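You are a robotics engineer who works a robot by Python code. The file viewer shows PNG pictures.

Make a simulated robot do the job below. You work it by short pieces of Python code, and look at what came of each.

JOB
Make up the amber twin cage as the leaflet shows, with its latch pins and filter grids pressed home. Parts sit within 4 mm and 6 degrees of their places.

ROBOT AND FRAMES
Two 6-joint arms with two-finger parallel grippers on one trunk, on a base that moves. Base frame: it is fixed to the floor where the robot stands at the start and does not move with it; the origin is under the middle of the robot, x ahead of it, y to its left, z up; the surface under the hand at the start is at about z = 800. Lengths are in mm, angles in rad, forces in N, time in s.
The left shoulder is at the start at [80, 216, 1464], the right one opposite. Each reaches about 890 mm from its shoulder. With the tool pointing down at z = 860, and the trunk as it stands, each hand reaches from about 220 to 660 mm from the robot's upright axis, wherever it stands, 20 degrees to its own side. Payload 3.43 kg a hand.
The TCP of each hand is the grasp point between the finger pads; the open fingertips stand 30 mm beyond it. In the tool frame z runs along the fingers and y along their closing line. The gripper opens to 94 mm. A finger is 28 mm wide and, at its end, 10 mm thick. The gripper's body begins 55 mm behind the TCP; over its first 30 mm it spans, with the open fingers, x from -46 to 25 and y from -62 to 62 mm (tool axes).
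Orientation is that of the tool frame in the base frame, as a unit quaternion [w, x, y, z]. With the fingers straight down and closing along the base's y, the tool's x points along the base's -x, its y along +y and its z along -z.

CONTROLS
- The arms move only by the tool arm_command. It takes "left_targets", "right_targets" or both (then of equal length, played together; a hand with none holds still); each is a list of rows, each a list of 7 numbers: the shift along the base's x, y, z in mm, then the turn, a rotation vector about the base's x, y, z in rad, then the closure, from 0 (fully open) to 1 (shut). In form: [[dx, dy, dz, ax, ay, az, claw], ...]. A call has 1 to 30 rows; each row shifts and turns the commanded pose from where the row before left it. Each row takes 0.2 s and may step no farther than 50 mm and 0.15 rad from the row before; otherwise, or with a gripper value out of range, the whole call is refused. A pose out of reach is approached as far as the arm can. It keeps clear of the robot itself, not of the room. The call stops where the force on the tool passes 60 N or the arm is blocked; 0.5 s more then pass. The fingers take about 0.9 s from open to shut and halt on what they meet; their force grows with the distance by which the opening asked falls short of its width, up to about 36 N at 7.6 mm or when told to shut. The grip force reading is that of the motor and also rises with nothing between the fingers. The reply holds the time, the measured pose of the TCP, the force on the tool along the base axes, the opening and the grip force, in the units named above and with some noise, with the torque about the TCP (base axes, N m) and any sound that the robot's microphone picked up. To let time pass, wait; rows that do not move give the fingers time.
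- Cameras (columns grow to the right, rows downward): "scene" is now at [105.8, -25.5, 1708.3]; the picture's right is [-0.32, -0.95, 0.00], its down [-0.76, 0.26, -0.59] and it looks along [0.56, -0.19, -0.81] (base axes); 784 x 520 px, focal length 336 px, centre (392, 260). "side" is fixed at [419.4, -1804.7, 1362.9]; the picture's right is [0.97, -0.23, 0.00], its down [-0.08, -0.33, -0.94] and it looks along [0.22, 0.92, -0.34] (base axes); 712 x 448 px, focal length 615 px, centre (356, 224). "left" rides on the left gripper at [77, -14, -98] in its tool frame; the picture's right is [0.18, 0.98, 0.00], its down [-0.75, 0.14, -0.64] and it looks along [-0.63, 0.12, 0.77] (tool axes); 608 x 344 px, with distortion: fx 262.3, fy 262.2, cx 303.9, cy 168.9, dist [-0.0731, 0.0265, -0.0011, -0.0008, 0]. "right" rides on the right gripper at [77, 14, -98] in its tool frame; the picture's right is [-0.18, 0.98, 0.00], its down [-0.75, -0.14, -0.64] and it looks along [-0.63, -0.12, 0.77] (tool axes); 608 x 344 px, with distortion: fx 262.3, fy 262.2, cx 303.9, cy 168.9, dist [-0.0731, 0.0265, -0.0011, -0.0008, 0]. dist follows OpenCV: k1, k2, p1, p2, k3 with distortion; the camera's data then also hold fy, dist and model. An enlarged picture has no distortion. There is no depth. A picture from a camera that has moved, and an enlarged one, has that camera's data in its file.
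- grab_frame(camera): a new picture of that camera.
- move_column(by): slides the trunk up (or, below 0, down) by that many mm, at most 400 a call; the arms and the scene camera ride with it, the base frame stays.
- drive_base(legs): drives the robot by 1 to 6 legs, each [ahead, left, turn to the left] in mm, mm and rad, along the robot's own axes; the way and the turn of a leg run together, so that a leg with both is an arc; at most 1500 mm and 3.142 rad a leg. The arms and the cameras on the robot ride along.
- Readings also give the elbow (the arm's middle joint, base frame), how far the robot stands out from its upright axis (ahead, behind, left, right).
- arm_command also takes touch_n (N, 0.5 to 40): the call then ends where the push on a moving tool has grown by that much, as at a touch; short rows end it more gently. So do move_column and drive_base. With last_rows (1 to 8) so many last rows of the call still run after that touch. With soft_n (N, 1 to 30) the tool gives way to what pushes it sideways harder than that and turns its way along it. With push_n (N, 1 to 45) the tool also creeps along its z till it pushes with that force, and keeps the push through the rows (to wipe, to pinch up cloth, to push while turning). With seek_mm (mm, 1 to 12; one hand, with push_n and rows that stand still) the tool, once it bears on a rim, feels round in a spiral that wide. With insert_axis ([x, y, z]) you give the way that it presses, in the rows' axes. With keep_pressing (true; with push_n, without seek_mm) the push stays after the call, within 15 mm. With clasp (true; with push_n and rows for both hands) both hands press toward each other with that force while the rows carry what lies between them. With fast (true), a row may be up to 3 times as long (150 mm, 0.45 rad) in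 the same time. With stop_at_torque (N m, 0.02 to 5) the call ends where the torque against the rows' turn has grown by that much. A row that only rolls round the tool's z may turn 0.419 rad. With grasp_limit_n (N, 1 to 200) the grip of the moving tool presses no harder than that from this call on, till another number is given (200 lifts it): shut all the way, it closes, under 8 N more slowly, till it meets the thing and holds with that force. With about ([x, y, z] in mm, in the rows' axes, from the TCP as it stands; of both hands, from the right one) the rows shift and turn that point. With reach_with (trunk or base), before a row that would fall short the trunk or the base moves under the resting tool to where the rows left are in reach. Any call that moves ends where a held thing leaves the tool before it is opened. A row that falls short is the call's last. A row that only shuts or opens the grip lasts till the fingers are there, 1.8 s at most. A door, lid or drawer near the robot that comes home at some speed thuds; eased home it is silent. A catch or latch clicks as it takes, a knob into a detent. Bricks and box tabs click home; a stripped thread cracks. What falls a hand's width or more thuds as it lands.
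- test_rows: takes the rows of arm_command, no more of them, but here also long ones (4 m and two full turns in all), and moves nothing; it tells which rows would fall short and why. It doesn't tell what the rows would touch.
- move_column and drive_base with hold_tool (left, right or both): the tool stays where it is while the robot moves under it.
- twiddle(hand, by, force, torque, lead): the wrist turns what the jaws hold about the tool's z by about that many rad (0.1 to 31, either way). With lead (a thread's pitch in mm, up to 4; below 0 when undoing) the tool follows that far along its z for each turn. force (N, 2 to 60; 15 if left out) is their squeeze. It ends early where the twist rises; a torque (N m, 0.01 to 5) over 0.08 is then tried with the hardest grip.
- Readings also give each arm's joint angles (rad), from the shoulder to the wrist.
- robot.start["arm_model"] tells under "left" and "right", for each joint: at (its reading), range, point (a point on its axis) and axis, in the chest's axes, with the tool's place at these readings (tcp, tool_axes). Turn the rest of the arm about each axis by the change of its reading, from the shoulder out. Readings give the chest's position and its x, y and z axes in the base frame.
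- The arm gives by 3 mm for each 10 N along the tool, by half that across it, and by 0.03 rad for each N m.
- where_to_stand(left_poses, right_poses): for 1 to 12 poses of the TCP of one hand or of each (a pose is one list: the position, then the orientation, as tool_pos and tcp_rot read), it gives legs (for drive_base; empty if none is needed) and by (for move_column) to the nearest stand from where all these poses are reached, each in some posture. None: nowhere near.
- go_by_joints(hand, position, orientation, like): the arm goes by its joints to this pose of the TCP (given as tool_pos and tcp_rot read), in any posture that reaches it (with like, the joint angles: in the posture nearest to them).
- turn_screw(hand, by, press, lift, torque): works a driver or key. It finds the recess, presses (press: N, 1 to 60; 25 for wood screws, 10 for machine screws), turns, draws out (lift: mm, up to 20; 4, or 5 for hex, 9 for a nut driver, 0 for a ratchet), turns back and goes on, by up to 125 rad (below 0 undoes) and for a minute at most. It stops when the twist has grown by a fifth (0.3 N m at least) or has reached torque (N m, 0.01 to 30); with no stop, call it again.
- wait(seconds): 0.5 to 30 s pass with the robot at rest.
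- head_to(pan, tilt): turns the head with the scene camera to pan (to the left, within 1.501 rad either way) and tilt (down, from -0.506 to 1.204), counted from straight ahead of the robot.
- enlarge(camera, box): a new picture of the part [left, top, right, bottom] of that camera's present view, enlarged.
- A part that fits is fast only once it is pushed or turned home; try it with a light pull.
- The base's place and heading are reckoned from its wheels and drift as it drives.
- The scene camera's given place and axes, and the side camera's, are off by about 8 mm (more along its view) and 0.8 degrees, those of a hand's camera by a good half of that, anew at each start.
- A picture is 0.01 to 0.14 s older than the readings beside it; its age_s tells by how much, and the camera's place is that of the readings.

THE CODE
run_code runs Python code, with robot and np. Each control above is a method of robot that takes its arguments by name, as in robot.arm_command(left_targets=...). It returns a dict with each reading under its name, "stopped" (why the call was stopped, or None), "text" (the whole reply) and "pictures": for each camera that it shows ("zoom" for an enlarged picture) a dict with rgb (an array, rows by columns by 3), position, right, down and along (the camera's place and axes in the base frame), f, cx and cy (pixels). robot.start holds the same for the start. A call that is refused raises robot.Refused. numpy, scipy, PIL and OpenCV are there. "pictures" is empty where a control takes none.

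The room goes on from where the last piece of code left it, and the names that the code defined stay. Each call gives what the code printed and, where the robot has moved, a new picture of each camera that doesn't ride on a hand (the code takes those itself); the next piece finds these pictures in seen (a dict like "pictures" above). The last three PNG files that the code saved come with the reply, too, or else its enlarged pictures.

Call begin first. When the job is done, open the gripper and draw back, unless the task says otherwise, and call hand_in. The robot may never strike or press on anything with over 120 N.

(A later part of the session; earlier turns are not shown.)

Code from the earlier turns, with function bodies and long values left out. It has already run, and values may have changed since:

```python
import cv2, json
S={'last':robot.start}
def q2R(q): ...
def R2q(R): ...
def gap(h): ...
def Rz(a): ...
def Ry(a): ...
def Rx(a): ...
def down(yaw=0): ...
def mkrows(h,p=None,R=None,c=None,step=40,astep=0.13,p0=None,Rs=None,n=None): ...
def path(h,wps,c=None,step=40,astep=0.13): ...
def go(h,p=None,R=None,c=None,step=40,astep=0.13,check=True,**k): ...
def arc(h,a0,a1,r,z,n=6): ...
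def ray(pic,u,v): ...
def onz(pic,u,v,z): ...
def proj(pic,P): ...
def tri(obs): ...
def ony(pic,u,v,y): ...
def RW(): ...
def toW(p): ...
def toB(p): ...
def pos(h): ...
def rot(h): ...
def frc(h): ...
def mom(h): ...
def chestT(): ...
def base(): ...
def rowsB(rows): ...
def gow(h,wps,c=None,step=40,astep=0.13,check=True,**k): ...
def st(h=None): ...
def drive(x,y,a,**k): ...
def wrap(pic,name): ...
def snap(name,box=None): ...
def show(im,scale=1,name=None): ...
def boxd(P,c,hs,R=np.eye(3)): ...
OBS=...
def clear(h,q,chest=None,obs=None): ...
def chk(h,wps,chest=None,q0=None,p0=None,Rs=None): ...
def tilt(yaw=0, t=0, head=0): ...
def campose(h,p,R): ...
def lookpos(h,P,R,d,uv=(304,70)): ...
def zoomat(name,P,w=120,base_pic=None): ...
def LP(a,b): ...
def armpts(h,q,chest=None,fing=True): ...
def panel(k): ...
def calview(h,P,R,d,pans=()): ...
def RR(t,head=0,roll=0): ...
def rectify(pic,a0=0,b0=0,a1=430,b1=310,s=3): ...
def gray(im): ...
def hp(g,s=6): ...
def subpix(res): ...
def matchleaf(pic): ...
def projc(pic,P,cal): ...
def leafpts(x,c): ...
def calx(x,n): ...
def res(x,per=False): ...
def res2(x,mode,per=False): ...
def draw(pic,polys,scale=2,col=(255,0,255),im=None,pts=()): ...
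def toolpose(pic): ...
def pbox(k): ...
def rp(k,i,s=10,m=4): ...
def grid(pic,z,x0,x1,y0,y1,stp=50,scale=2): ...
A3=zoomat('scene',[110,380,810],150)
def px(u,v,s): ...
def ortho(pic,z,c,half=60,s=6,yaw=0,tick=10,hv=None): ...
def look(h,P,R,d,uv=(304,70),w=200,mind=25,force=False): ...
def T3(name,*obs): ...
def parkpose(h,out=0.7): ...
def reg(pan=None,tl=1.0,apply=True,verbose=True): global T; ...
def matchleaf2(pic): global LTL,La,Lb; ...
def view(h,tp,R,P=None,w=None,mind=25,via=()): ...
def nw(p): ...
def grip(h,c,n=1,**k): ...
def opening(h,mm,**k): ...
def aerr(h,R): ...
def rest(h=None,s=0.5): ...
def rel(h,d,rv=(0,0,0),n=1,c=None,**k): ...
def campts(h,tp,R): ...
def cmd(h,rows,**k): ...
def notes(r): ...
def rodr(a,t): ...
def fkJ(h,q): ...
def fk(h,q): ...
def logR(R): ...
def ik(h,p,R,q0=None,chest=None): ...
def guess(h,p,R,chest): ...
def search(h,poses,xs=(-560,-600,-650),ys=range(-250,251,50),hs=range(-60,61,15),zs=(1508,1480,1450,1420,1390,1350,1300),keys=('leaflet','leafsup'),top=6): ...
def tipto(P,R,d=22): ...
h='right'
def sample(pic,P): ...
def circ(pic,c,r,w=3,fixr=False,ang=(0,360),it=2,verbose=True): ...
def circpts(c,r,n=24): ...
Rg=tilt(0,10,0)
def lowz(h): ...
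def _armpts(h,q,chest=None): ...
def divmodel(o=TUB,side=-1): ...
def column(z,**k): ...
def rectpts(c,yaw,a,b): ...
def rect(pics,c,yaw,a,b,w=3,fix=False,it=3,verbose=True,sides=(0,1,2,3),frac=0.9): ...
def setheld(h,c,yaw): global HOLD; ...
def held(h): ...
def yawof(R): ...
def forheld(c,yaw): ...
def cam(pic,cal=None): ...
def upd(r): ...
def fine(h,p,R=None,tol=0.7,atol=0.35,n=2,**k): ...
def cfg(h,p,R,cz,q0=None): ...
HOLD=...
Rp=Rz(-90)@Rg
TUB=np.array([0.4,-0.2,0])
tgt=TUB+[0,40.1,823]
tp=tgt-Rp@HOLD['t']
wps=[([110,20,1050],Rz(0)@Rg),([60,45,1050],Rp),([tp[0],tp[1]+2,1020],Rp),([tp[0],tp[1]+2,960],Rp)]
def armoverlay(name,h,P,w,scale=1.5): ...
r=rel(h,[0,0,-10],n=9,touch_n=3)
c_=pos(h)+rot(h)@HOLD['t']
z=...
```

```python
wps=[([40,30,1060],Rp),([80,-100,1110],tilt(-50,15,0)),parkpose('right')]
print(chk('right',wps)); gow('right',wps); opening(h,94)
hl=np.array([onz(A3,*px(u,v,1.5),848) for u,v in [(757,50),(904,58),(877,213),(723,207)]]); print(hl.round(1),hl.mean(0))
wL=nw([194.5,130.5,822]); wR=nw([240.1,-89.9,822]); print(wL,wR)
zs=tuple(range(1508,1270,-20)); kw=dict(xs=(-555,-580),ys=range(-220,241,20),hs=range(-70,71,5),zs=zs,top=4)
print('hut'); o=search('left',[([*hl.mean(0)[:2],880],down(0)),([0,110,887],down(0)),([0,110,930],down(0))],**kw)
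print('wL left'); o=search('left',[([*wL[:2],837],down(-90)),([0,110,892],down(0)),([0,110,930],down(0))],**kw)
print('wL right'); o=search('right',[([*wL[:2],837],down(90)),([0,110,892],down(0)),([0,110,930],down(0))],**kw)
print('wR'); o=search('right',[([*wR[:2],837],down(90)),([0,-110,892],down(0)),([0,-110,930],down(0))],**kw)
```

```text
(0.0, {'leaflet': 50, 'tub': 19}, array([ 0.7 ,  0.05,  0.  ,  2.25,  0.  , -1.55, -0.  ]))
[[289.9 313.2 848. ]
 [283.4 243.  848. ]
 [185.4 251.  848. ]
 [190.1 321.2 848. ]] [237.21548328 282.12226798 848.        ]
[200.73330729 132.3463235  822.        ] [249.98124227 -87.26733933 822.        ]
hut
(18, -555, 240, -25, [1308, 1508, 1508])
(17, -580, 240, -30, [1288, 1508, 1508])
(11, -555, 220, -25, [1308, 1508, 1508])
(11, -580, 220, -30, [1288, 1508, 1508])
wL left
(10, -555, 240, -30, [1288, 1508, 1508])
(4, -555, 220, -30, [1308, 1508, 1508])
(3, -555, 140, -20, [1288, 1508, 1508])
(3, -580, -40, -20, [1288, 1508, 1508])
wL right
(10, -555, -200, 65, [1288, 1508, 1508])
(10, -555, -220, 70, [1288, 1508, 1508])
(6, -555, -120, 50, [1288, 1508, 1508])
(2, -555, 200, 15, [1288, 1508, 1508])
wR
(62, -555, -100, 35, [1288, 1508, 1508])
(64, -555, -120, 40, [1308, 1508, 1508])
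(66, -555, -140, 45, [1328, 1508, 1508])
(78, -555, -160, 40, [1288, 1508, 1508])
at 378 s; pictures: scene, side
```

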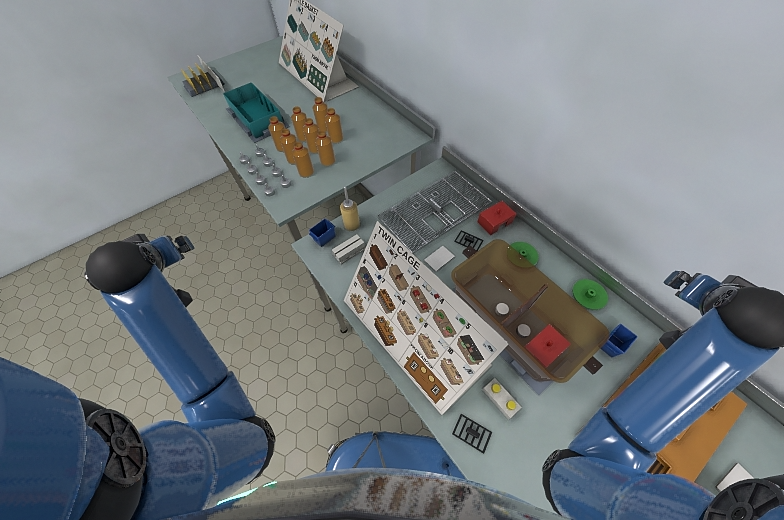

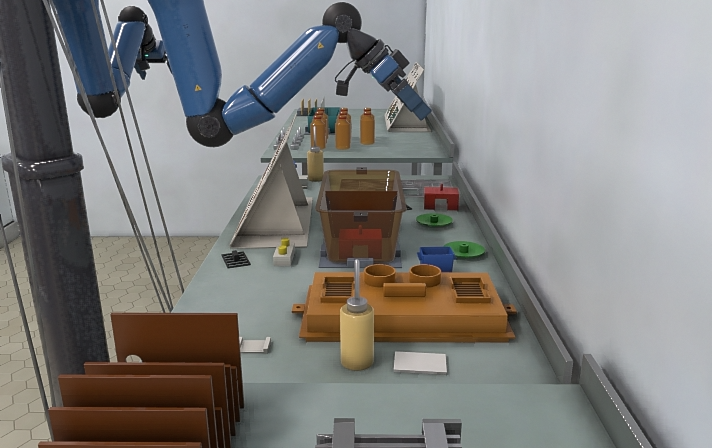

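```python
OBS['tabL2']=([-20,1100,890],[350,380,90],np.eye(3))
def drivechk(stands):
    b=base(); cz=S['last']['chest position'][2]; worst={}
    for s_ in stands:
        s_=np.array(s_,float)
        for t in np.linspace(0,1,12):
            x=b+(s_-b)*t; ch=[x[0],x[1],cz,x[2]]
            for hh in('left','right'):
                for k,v in clear(hh,np.array(S['last'][hh+'_joint angles']),ch).items(): worst[hh[0]+k]=min(worst.get(hh[0]+k,1e9),v)
        b=s_
    return {k:round(v) for k,v in worst.items() if v<70}
b0=base(); print(drivechk([[b0[0],b0[1],0],[-570,120,0],[-570,120,-45],[-555,120,-45]]))
hc=hl.mean(0); ax=(hl[0]+hl[1]-hl[2]-hl[3])/2; hyaw=np.degrees(np.arctan2(ax[1],ax[0])); print(hyaw)
drive(-575,120,0); reg(); drive(-557,120,-45); reg(); st()
for cz in [1460,1440,1420,1400]: print(cz,cfg('left',[hc[0],hc[1],880],down(hyaw),cz))
```

```text
{'lleaflet': 58}
-4.636828184323307
drove [-569.3  123.8   -1.4] None
reg n 260 shift [ 3.03  2.61 -0.7 ] rms 0.13
drove [-559.6  119.3  -45.7] None
reg n 139 shift [ 0.57 -5.04 -0.95] rms 0.1
left p [ 106.8  178.4 1182.2] z [ 0.678 -0.051 -0.733] yaw -4.3 F [ 1.1  0.5 -0.6] M [-0.02 -0.01  0.02] gap 94.0 gf 0.1 j [ 0.7   0.05  0.    2.25 -0.   -1.55  0.01]
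right p [-609.9 -544.6 1184.1] z [ 0.062 -0.676 -0.734] yaw -84.8 F [-0.1 -1.1 -0.2] M [ 0.03 -0.02  0.01] gap 93.9 gf 0.2 j [ 0.7   0.05  0.    2.26  0.   -1.56  0.  ]
stopped None t 389.4 base [-559.8  119.3  -44.7] chestz 1509.0
1460 (146.9, array([ 0.89,  0.9 ,  0.  ,  0.23, -0.  , -1.12, -0.19]), {'table': 59})
1440 (84.5, array([ 0.89,  0.94,  0.  ,  0.2 , -0.  , -1.13, -0.19]), {'table': 52})
1420 (0.0, array([ 0.89,  0.86,  0.  ,  0.42, -0.  , -1.28, -0.19]), {'table': 48})
1400 (0.0, array([ 0.89,  0.8 ,  0.  ,  0.61, -0.  , -1.41, -0.19]), {'table': 48})
at 389 s; pictures: scene, side, 744_zoom.png, 749_zoom.png
```

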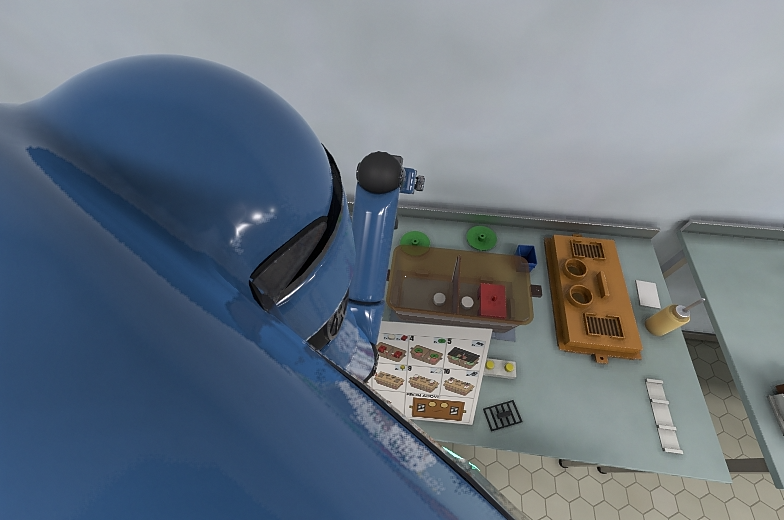

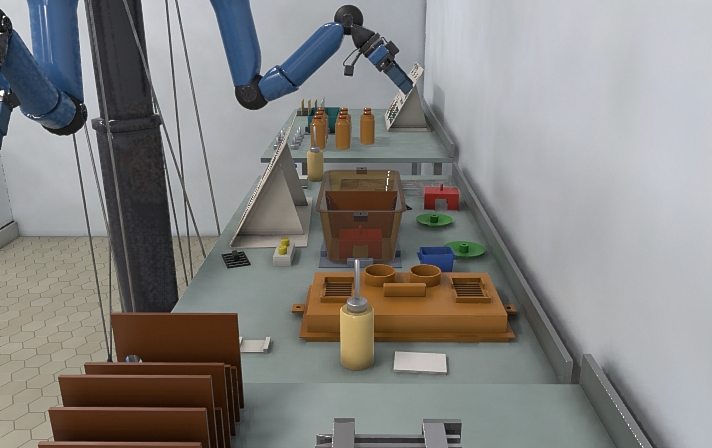

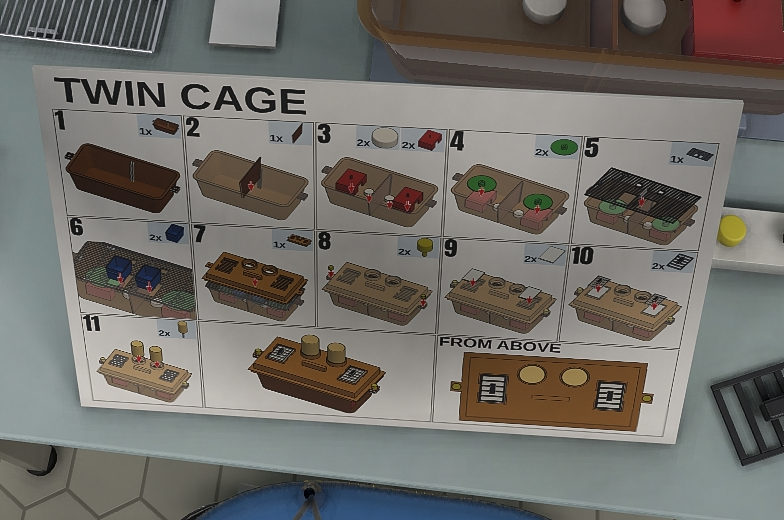

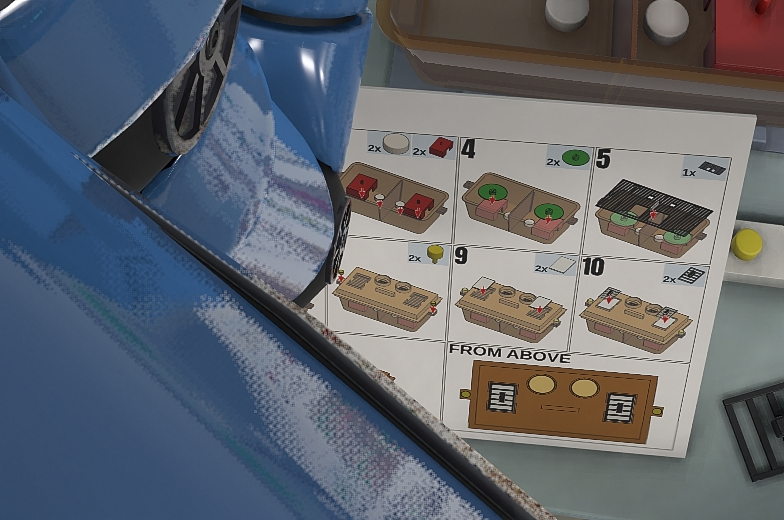

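```python
h='left'; Rh=down(hyaw)
opening(h,24)
for zz,cz in [(1060,1508),(957,1405),(920,1405),(880,1405)]: print(zz,cz,cfg(h,[hc[0],hc[1],zz],Rh,cz))
wps=[([200,260,1130],tilt(hyaw,15)),([hc[0],hc[1],1060],Rh)]
print(chk(h,wps)); gow(h,wps); column(1405,touch_n=8)
go(h,[hc[0],hc[1],912],Rh,step=15); rest(); st(h)
z=zoomat(h,hc,280); hc,hyaw,_,_=rect(z,hc,hyaw,50,35,w=4); show(draw(z,[rectpts(hc,hyaw,50,35),[hc,hc+[0,0,22]]],2))
```

```text
1060 1508 (0.0, array([ 0.89,  0.74,  0.  ,  0.94, -0.  , -1.68, -0.19]), {})
957 1405 (0.0, array([ 0.89,  0.74,  0.  ,  0.94, -0.  , -1.68, -0.19]), {})
920 1405 (0.0, array([ 0.89,  0.75,  0.  ,  0.8 , -0.  , -1.56, -0.19]), {})
880 1405 (0.0, array([ 0.89,  0.81,  0.  ,  0.57, -0.  , -1.38, -0.19]), {'table': 48})
(0.0, {'leaflet': 48}, array([ 0.89,  0.73,  0.  ,  0.96, -0.  , -1.69, -0.19]))
left p [236.9 283.  912.2] z [-0.004  0.002 -1.   ] yaw -4.6 F [-0.3  0.1  0.8] M [ 0.01 -0.02  0.01] gap 23.7 gf 0.1 j [ 0.89  0.75  0.    0.78 -0.   -1.54 -0.2 ]
stopped None t 401.1 base [-559.8  119.3  -44.7] chestz 1405.4
rect [236.86 284.1  848.  ] yaw -4.85 size 99.3 69.9 inl 66 of 87
at 401 s; pictures: scene, side, v0068.png
```

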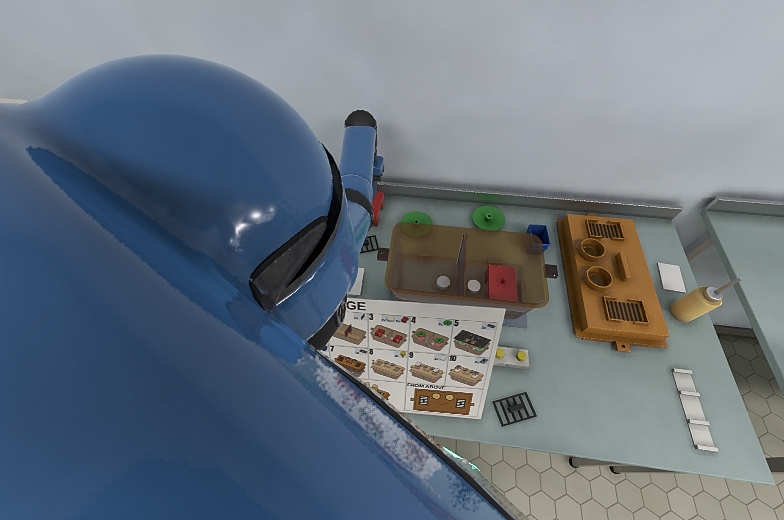

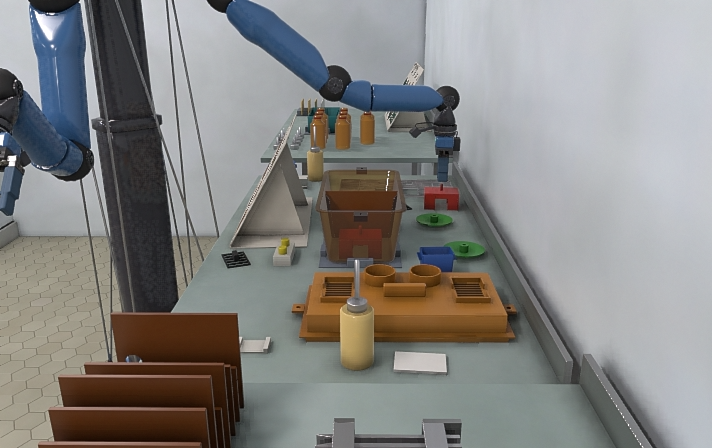

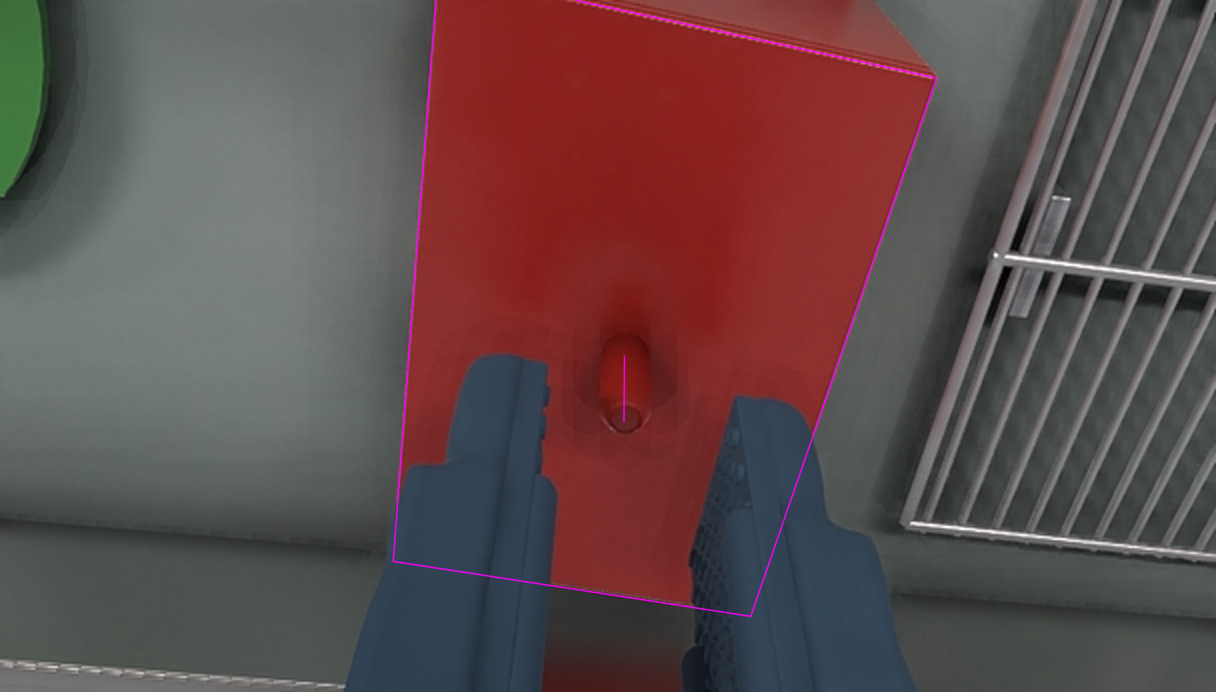

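```python
Rh=down(hyaw)
go(h,[hc[0],hc[1],886],Rh,step=10,touch_n=4); fine(h,[hc[0],hc[1],880.3],Rh,touch_n=4)
grip(h,1,grasp_limit_n=30); rest(); st(h)
setheld(h,hc,hyaw); HOLD['t'][1]=0
rel(h,[0,0,60],n=4,touch_n=6); column(1508)
def shoulder(h,b=None):
    b=base() if b is None else b; return np.array([b[0],b[1],0])+Rz(b[2])@[80,216 if h=='left' else -216,0]
def carry(h,ang,r=570,z=1120): return shoulder(h)+[r*np.cos(np.radians(ang)),r*np.sin(np.radians(ang)),z]
wps=[(carry(h,0,580,1110),Rh),(carry(h,-22),down(-45))]
print(chk(h,wps)); gow(h,wps,step=30)
c1,R1=held(h); z=zoomat(h,c1,330); c_,y_,_,_=rect(z,c1,yawof(R1),50,35,w=3); print(c1,yawof(R1))
print(drivechk([[-560,119,0],[-585,80,0]]))
drive(-585,80,0); reg(); st(h)
for zz in [1000,960,930,887]: print(zz,cfg(h,[0,110,zz],down(0),1508))
```

```text
fine err [-0.93 -0.2  -0.21] [-0.21 -0.25 -0.15]
left p [238.4 285.  880.8] z [-0.002 -0.    -1.   ] yaw -4.8 F [0.4 0.1 0.9] M [-0.03 -0.04  0.01] gap 6.7 gf 30.6 j [ 0.9   0.8   0.    0.59  0.   -1.39 -0.2 ]
stopped None t 405.6 base [-559.8  119.3  -44.7] chestz 1405.4
held [ 1.36 -1.01 32.79]
(0.0, {}, array([ 0.4 ,  0.68,  0.  ,  1.25, -0.  , -1.93, -0.4 ]))
rect [ 177.31    4.4  1086.38] yaw -45.25 size 100.6 70.0 inl 56 of 80
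[ 175.22765108    3.82073814 1086.38460995] -45.32989507990111
{}
drove [-580.4   77.4    0.7] None
reg n 271 shift [-0.46  4.72  1.02] rms 0.13
left p [  23.2  509.1 1119.2] z [ 0.004  0.002 -1.   ] yaw -1.1 F [ 0.3 -0.4 -0.8] M [-0.03  0.01  0.03] gap 6.7 gf 30.7 j [ 0.4   0.67  0.    1.26  0.   -1.93 -0.4 ]
stopped None t 418.8 base [-581.    78.9   -0.4] chestz 1506.4
1000 (0.0, array([-0.35,  0.52,  0.  ,  1.14,  0.  , -1.66,  0.35]), {'tub': 26})
960 (0.0, array([-0.35,  0.54,  0.  ,  0.99,  0.  , -1.53,  0.35]), {'leaflet': 53, 'tub': -14})
930 (0.0, array([-0.35,  0.56,  0.  ,  0.85,  0.  , -1.41,  0.35]), {'leaflet': 48, 'tub': -44})
887 (0.0, array([-0.35,  0.66,  0.  ,  0.52,  0.  , -1.19,  0.35]), {'leaflet': 51, 'table': 55, 'tub': -77})
at 419 s; pictures: scene, side, 772_zoom.png, 777_zoom.png
```

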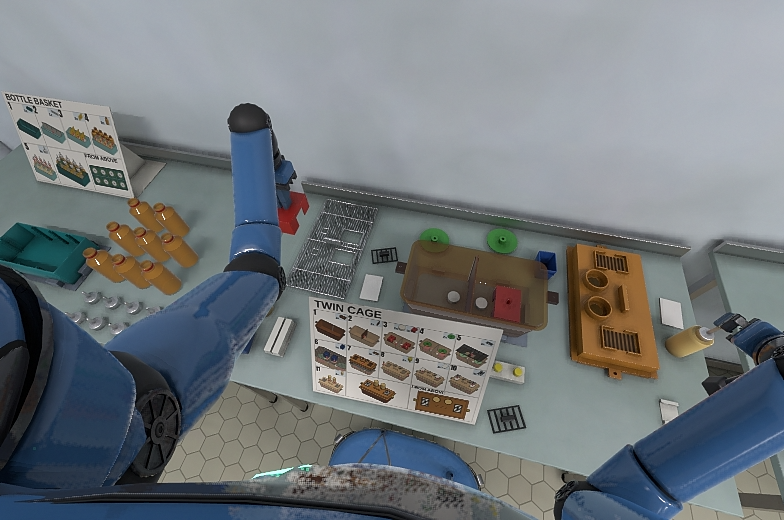

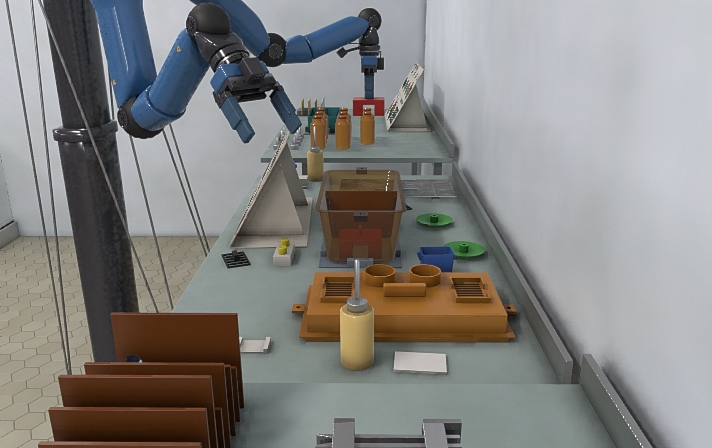

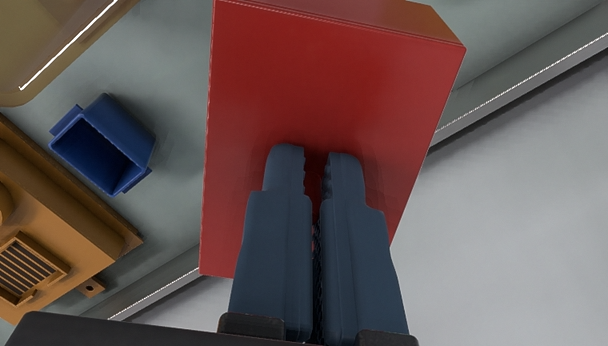

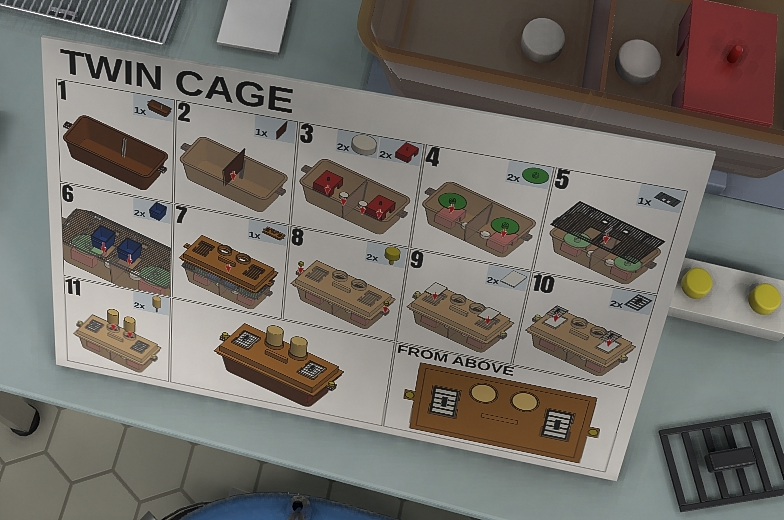

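```python
def inhand(pic):
    p=dict(pic); p['position']=pic['tp']+pic['tR']@np.array([77.3,-14.4 if pic['name']=='left' else 14.4,-97.7]); return p
c1,R1=held(h); z=inhand(zoomat(h,c1,330)); c_,y_,_,_=rect(z,c1,yawof(R1),50,35,w=3); setheld(h,c_,y_)
tgt=TUB+[0,110,855.3]; tp,Rp=forheld(tgt,0)
wps=[([40,300,1090],Rp),([tp[0],tp[1],1045],Rp),([tp[0],tp[1],1000],Rp)]
print(chk(h,wps)); gow(h,wps,step=30); rest()
z1=zoomat(h,[0,203,938],102); circ(z1,[0,203,938],3.5,w=2.5)
z2=zoomat(h,[0,40,823],102); circ(z2,[0.5,40.2,823],17.9,w=2.5)
b=snap(h); show(draw(b,[rectpts(tgt,0,50,35),circpts(TUB+[0,203,938],3.5),circpts(TUB+[0,40.3,823],18)],2)); st(h)
```

```text
rect [  23.03  509.91 1086.38] yaw -1.29 size 99.7 70.2 inl 72 of 85
held [ 0.34  0.7  32.8 ]
(0.0, {'tub': 26}, array([-0.35,  0.52,  0.  ,  1.14, -0.  , -1.66,  0.36]))
circ [  0.82 202.47 938.  ] r 3.44 inl 63
circ [  2.43  40.73 823.  ] r 17.83 inl 44
left p [   1.   108.7 1001.1] z [ 0.002 -0.002 -1.   ] yaw 0.1 F [ 0.1 -0.3 -0.7] M [-0.    0.02 -0.01] gap 6.7 gf 30.3 j [-0.35  0.53  0.    1.14  0.   -1.67  0.36]
stopped None t 423.3 base [-581.    78.9   -0.4] chestz 1506.4
at 423 s; pictures: scene, side, v0069.png
```

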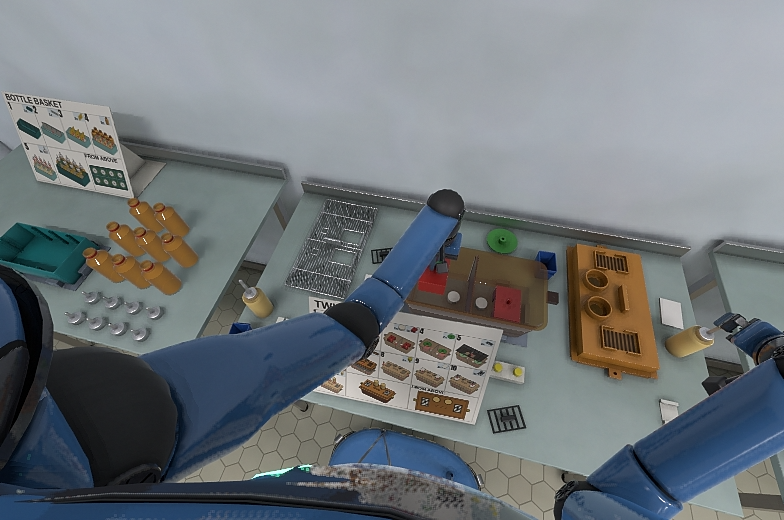

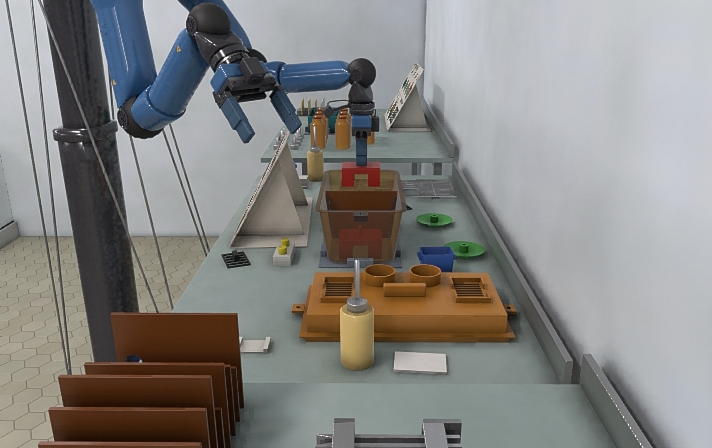

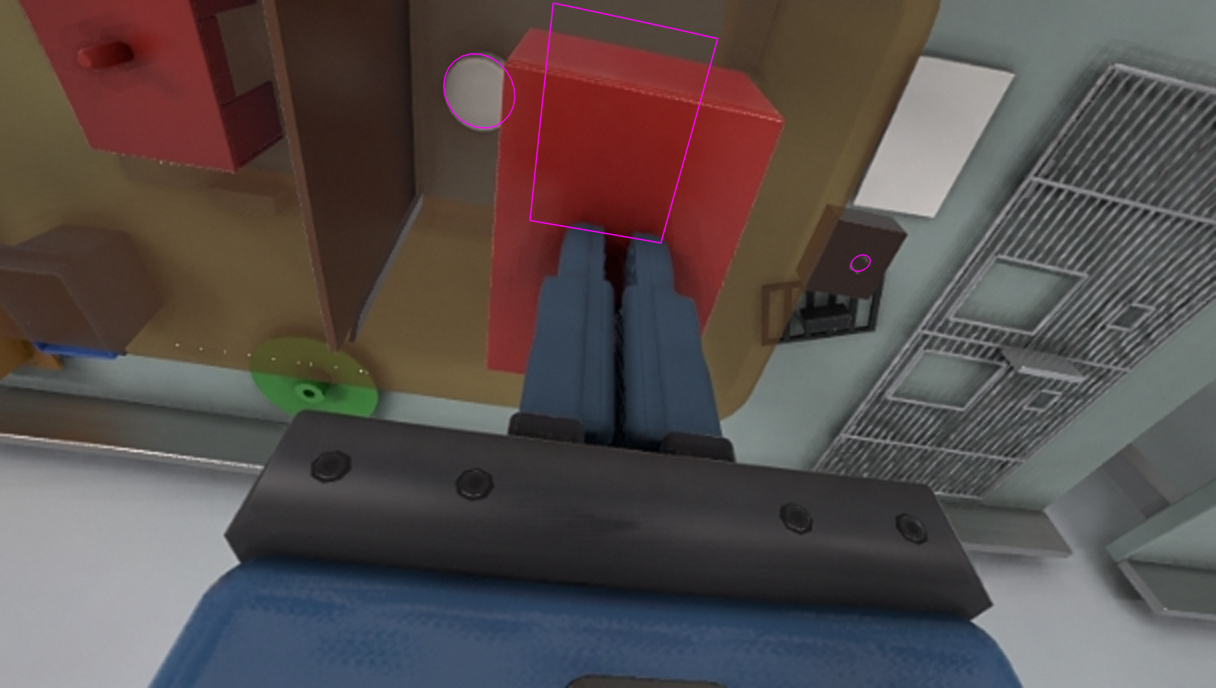

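```python
tgt=np.array([0.9,109.6,855.3]); tp,Rp=forheld(tgt,0)
r=go(h,tp+[0,0,10],Rp,step=12,touch_n=4); assert not r['stopped']
fine(h,tp+[0,0,7],Rp,touch_n=4)
r=rel(h,[0,0,-10],n=9,touch_n=3); rest(); st(h); print(held(h)[0],yawof(held(h)[1]))
if r['stopped'] and abs(held(h)[0][2]-855.3)<2.5:
    rel(h,[0,0,0.3]); opening(h,24); rel(h,[0,0,40],n=3); go(h,[-15,120,1020],Rp); opening(h,94); rest()
    z=zoomat(h,tgt,300); hutL,y_,_,_=rect(z,tgt,0,50,35,w=3); show(draw(z,[rectpts(tgt,0,50,35)],2))
    z2=zoomat(h,[0,203,938],102); circ(z2,[0,203,938],3.5,w=2.5); circ(z,[0,40.3,823],18)
```

```text
fine err [-0.06  0.71  0.18] [ 0.24 -0.08  0.14]
  >> stopped in row 9 (left hand): the force on the tool changed by as much as was asked; 
left p [  0.9 108.1 888.1] z [ 0.002 -0.002 -1.   ] yaw 0.1 F [ 0.3  0.1 -1.2] M [ 0.03  0.04 -0.03] gap 6.7 gf 31.2 j [-0.35  0.66  0.    0.54  0.   -1.2   0.36]
stopped None t 433.0 base [-580.9   78.8   -0.4] chestz 1506.4
[  0.64609504 108.77357711 855.28045038] -0.1390140222942727
rect [ -0.05 108.84 855.3 ] yaw -0.15 size 101.0 70.5 inl 98 of 100
circ [  0.64 203.83 938.  ] r 2.9 inl 45
circ [  2.28  40.93 823.  ] r 17.83 inl 71
at 438 s; pictures: scene, side, v0070.png
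```

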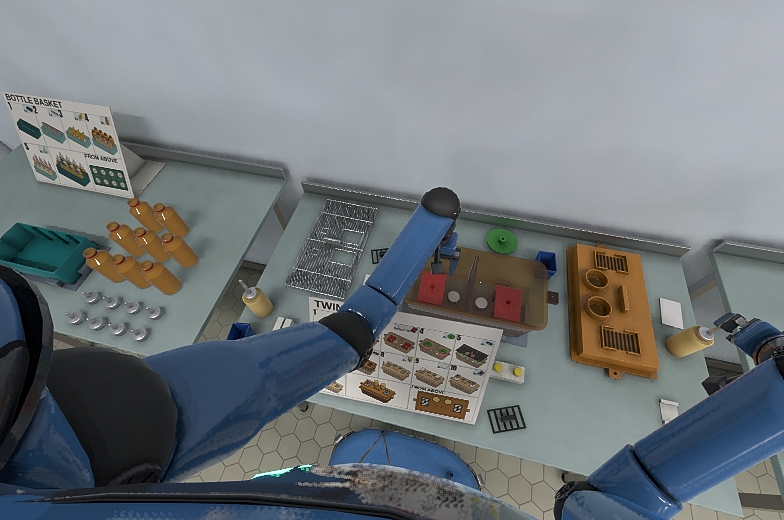

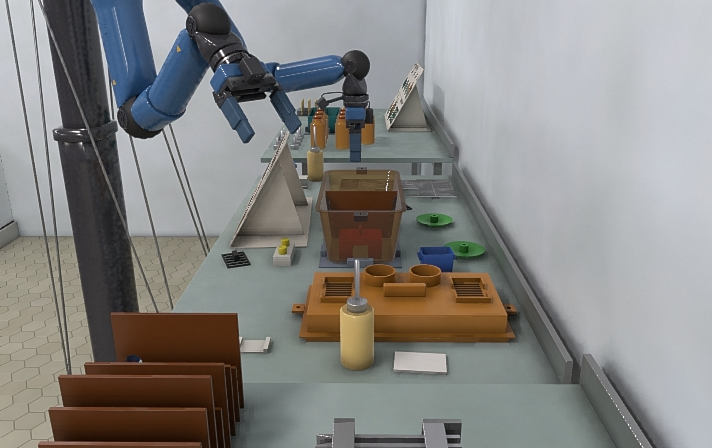

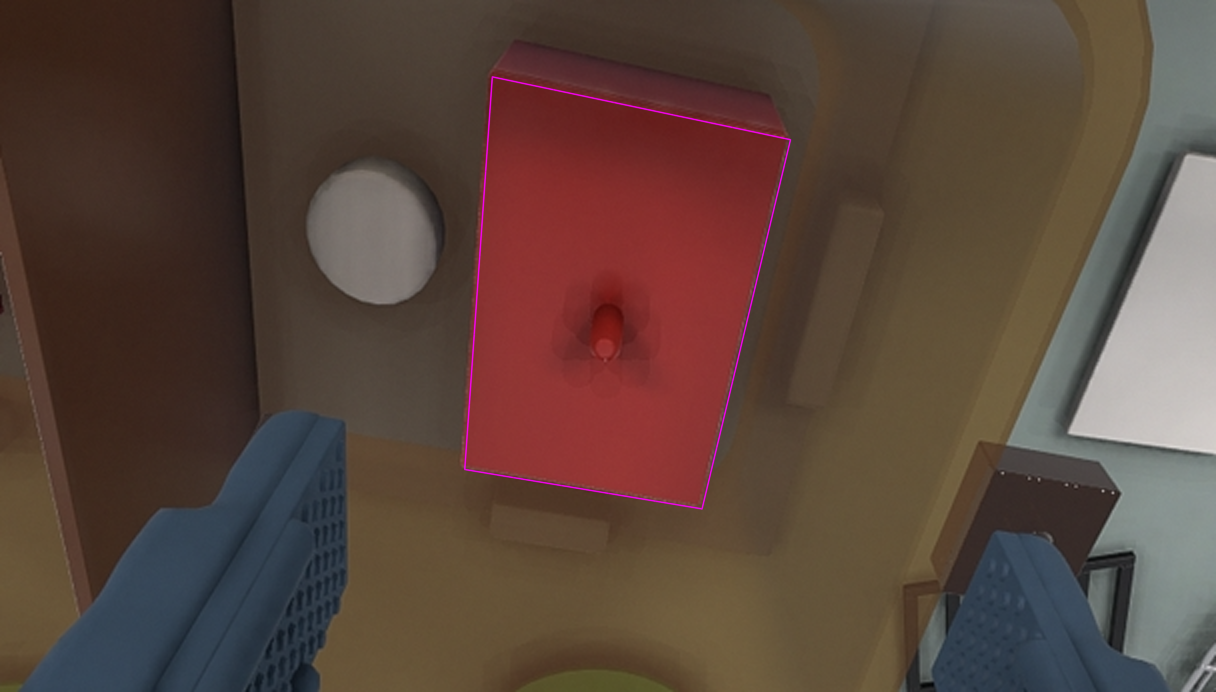

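```python
opening(h,40)
wps=[([10,130,1080],Rp),(carry(h,20),down(-30))]
print(chk(h,wps)); gow(h,wps)
print(drivechk([[-581,79,-48],[-557,50,-48]]))
drive(-560,50,-48); reg(); st(h)
Rw=down(-90)
for zz,cz in [(1060,1508),(957,1405),(900,1405),(838,1405),(838,1385)]: print(zz,cz,cfg(h,[wL[0],wL[1],zz],Rw,cz))
a=zoomat('side',wL,120); show(a,1.5)
```

```text
(0.0, {}, array([ 0.36,  0.69,  0.  ,  1.23,  0.  , -1.92, -0.87]))
{}
drove [-561.3   46.6  -48.5] None
reg failed 3
left p [ 155.2 -137.7 1121. ] z [ 0.003  0.001 -1.   ] yaw -78.4 F [0.4 0.3 0.3] M [ 0.05  0.03 -0.01] gap 39.5 gf 0.0 j [ 0.36  0.69  0.    1.24  0.   -1.92 -0.88]
stopped None t 449.3 base [-561.5   47.   -48.5] chestz 1506.3
1060 1508 (0.0, array([ 0.85,  0.58,  0.  ,  1.23, -0.  , -1.81, -1.57]), {})
957 1405 (0.0, array([ 0.85,  0.58,  0.  ,  1.23, -0.  , -1.81, -1.57]), {'leaflet': 28, 'tub': 37})
900 1405 (0.0, array([ 0.85,  0.58,  0.  ,  1.06, -0.  , -1.64, -1.57]), {'leaflet': 26, 'tub': 37})
838 1405 (0.0, array([ 0.85,  0.62,  0.  ,  0.79, -0.  , -1.41, -1.57]), {'leaflet': 42, 'table': 6, 'tub': 37, 'rail': 58})
838 1385 (0.0, array([ 0.85,  0.6 ,  0.  ,  0.89, -0.  , -1.49, -1.57]), {'leaflet': 22, 'table': 6, 'tub': 37, 'rail': 58})
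at 449 s; pictures: scene, side, v0071.png
```

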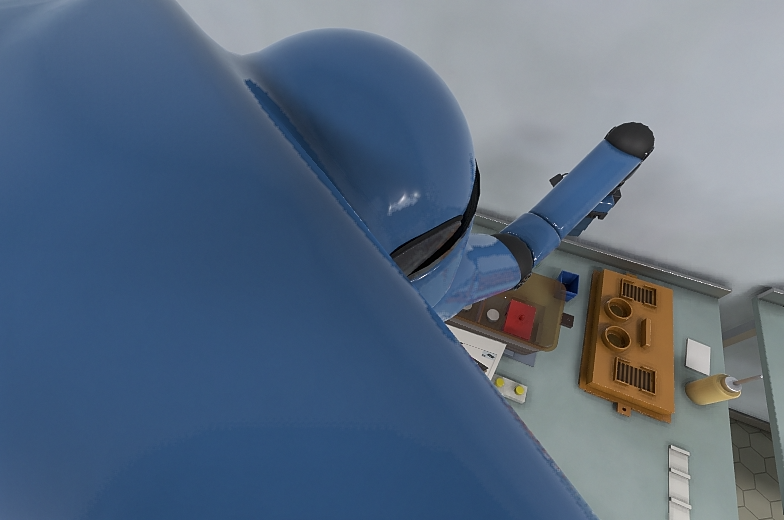

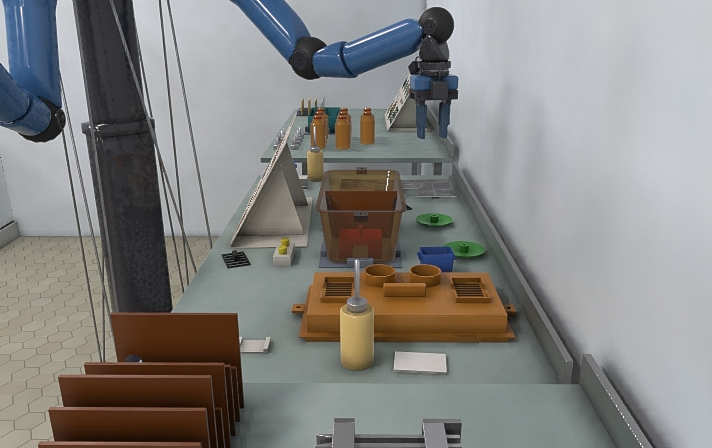

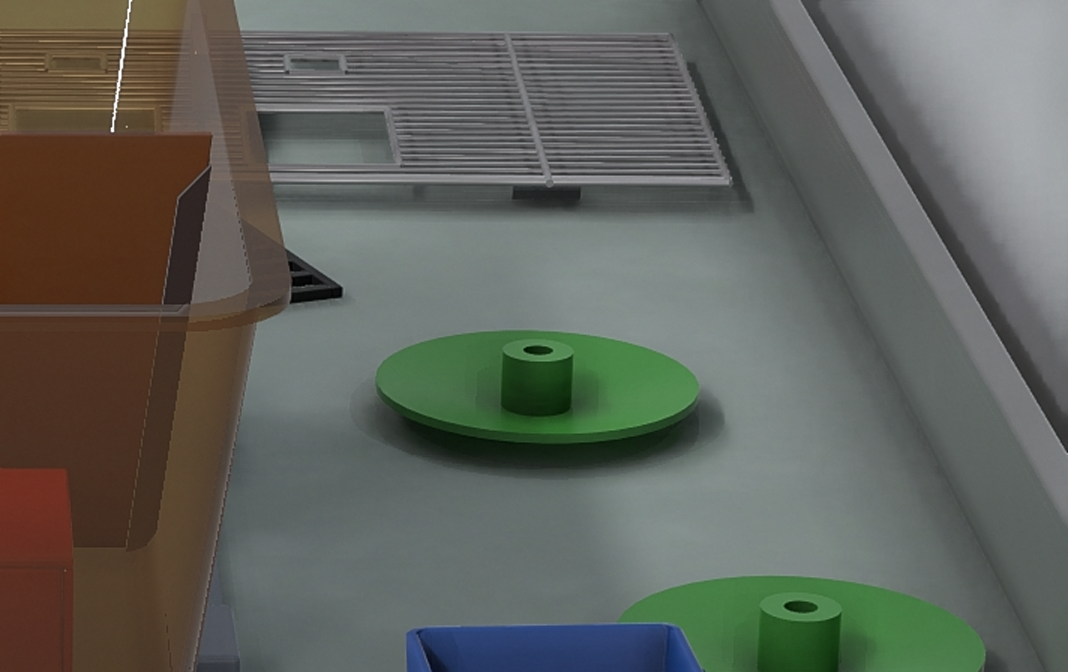

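```python
for zz,cz in [(977,1425),(900,1425),(840,1425)]: print(zz,cz,cfg(h,[wL[0],wL[1],zz],Rw,cz))
wps=[([205,20,1090],Rw),([wL[0],wL[1],1000],Rw)]
print(chk(h,wps)); gow(h,wps); column(1425,touch_n=8); rest(); st(h)
z=zoomat(h,wL,150); show(z,1.5)
b=snap(h); show(b,1.5)
```

```text
977 1425 (0.0, array([ 0.85,  0.58,  0.  ,  1.23, -0.  , -1.81, -1.57]), {'leaflet': 43, 'tub': 39})
900 1425 (0.0, array([ 0.85,  0.58,  0.  ,  0.98, -0.  , -1.57, -1.57]), {'leaflet': 42, 'tub': 37})
840 1425 (0.0, array([ 0.85,  0.65,  0.  ,  0.67, -0.  , -1.32, -1.57]), {'table': 8, 'tub': 37, 'rail': 58})
(0.0, {'tub': 50}, array([ 0.85,  0.57,  0.  ,  1.06,  0.  , -1.63, -1.57]))
left p [199.8 132.1 918.6] z [-0.004 -0.002 -1.   ] yaw -90.2 F [-0.5  1.   0.6] M [0.   0.02 0.  ] gap 39.5 gf 0.0 j [ 0.85  0.57  0.    1.05  0.   -1.63 -1.57]
stopped None t 457.7 base [-561.5   47.   -48.5] chestz 1427.3
at 458 s; pictures: scene, side, v0072.png, v0073.png
```

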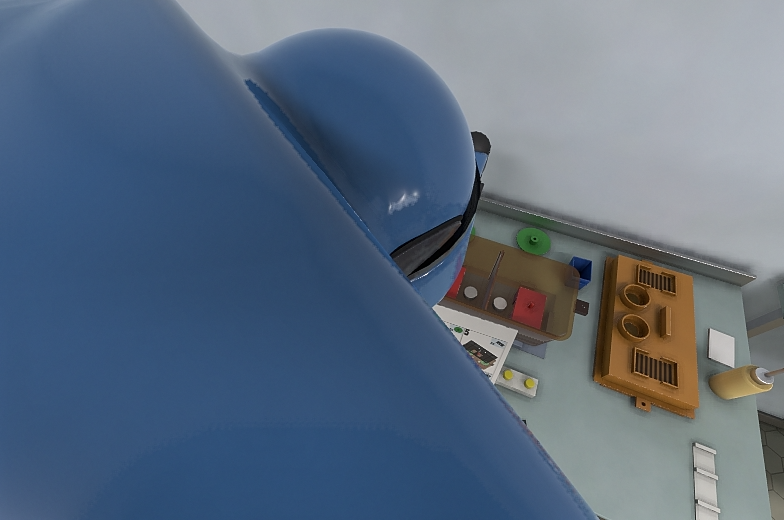

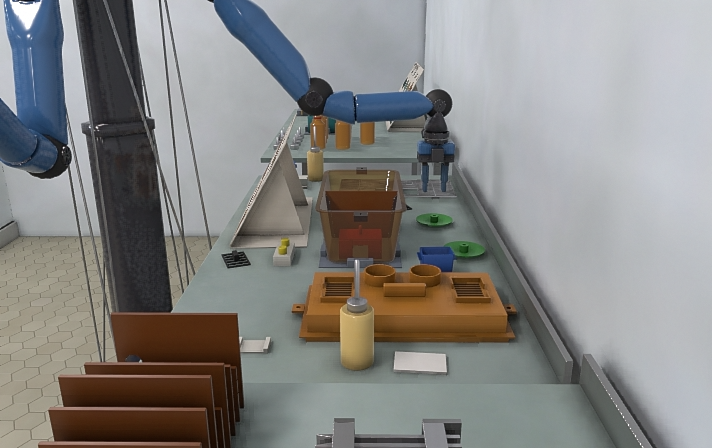

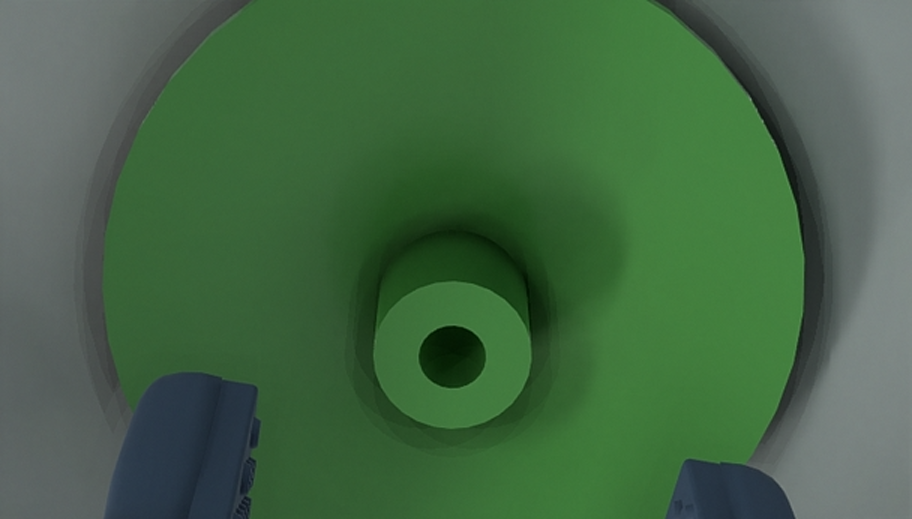

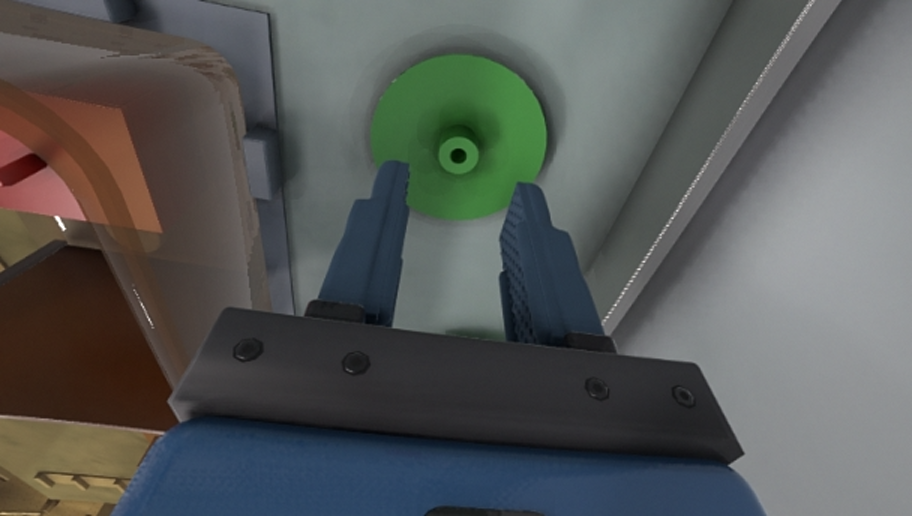

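```python
c0_=onz(z,*px(452,357,1.5),822); wc,rr=circ(z,c0_,4.5,w=1.5); circ(z,wc,11,w=1.5); circ(z,[wc[0],wc[1],812],50,w=3)
opening(h,34)
go(h,[wc[0],wc[1],862],Rw,step=15,touch_n=4); rest()
z=zoomat(h,wc,120); wc,rr=circ(z,wc,4.5,w=1.5)
r=go(h,[wc[0],wc[1],840],Rw,step=5,touch_n=3); fine(h,[wc[0],wc[1],840],Rw,touch_n=3)
grip(h,1,grasp_limit_n=25); rest(); st(h)
zg=pos(h)[2]
rel(h,[0,0,50],n=4,touch_n=6); rest()
c1=np.array([*pos(h)[:2],pos(h)[2]-(zg-822)])
z=inhand(zoomat(h,c1,120)); c_,rr=circ(z,c1,4.5,w=2); setheld(h,c_,0); show(draw(z,[circpts(c_,rr),circpts(c_,11)],1.5))
z=inhand(zoomat(h,c1,330)); c2,rr=circ(z,c_-[0,0,10],50,w=3); show(draw(z,[circpts(c2,rr,48)],1.5))
```

```text
circ [202.12 119.84 822.  ] r 4.6 inl 72
circ [202.11 119.85 822.  ] r 10.93 inl 71
circ [202.04 120.02 812.  ] r 49.69 inl 32
circ [202.87 120.22 822.  ] r 4.58 inl 72
fine err [ 0.38  0.09 -0.2 ] [-0.02  0.16  0.18]
left p [202.8 120.  840. ] z [ 0.002  0.003 -1.   ] yaw -89.6 F [-0.4  0.7  1. ] M [-0.03  0.01  0.03] gap 19.6 gf 21.9 j [ 0.83  0.67  0.    0.63 -0.   -1.3  -1.54]
stopped None t 466.1 base [-561.5   47.   -48.5] chestz 1427.3
circ [202.75 119.47 872.06] r 4.55 inl 72
held [-0.43  0.58 18.03]
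circ [202.57 119.71 862.06] r 49.43 inl 52
at 469 s; pictures: scene, side, v0074.png, v0075.png
```

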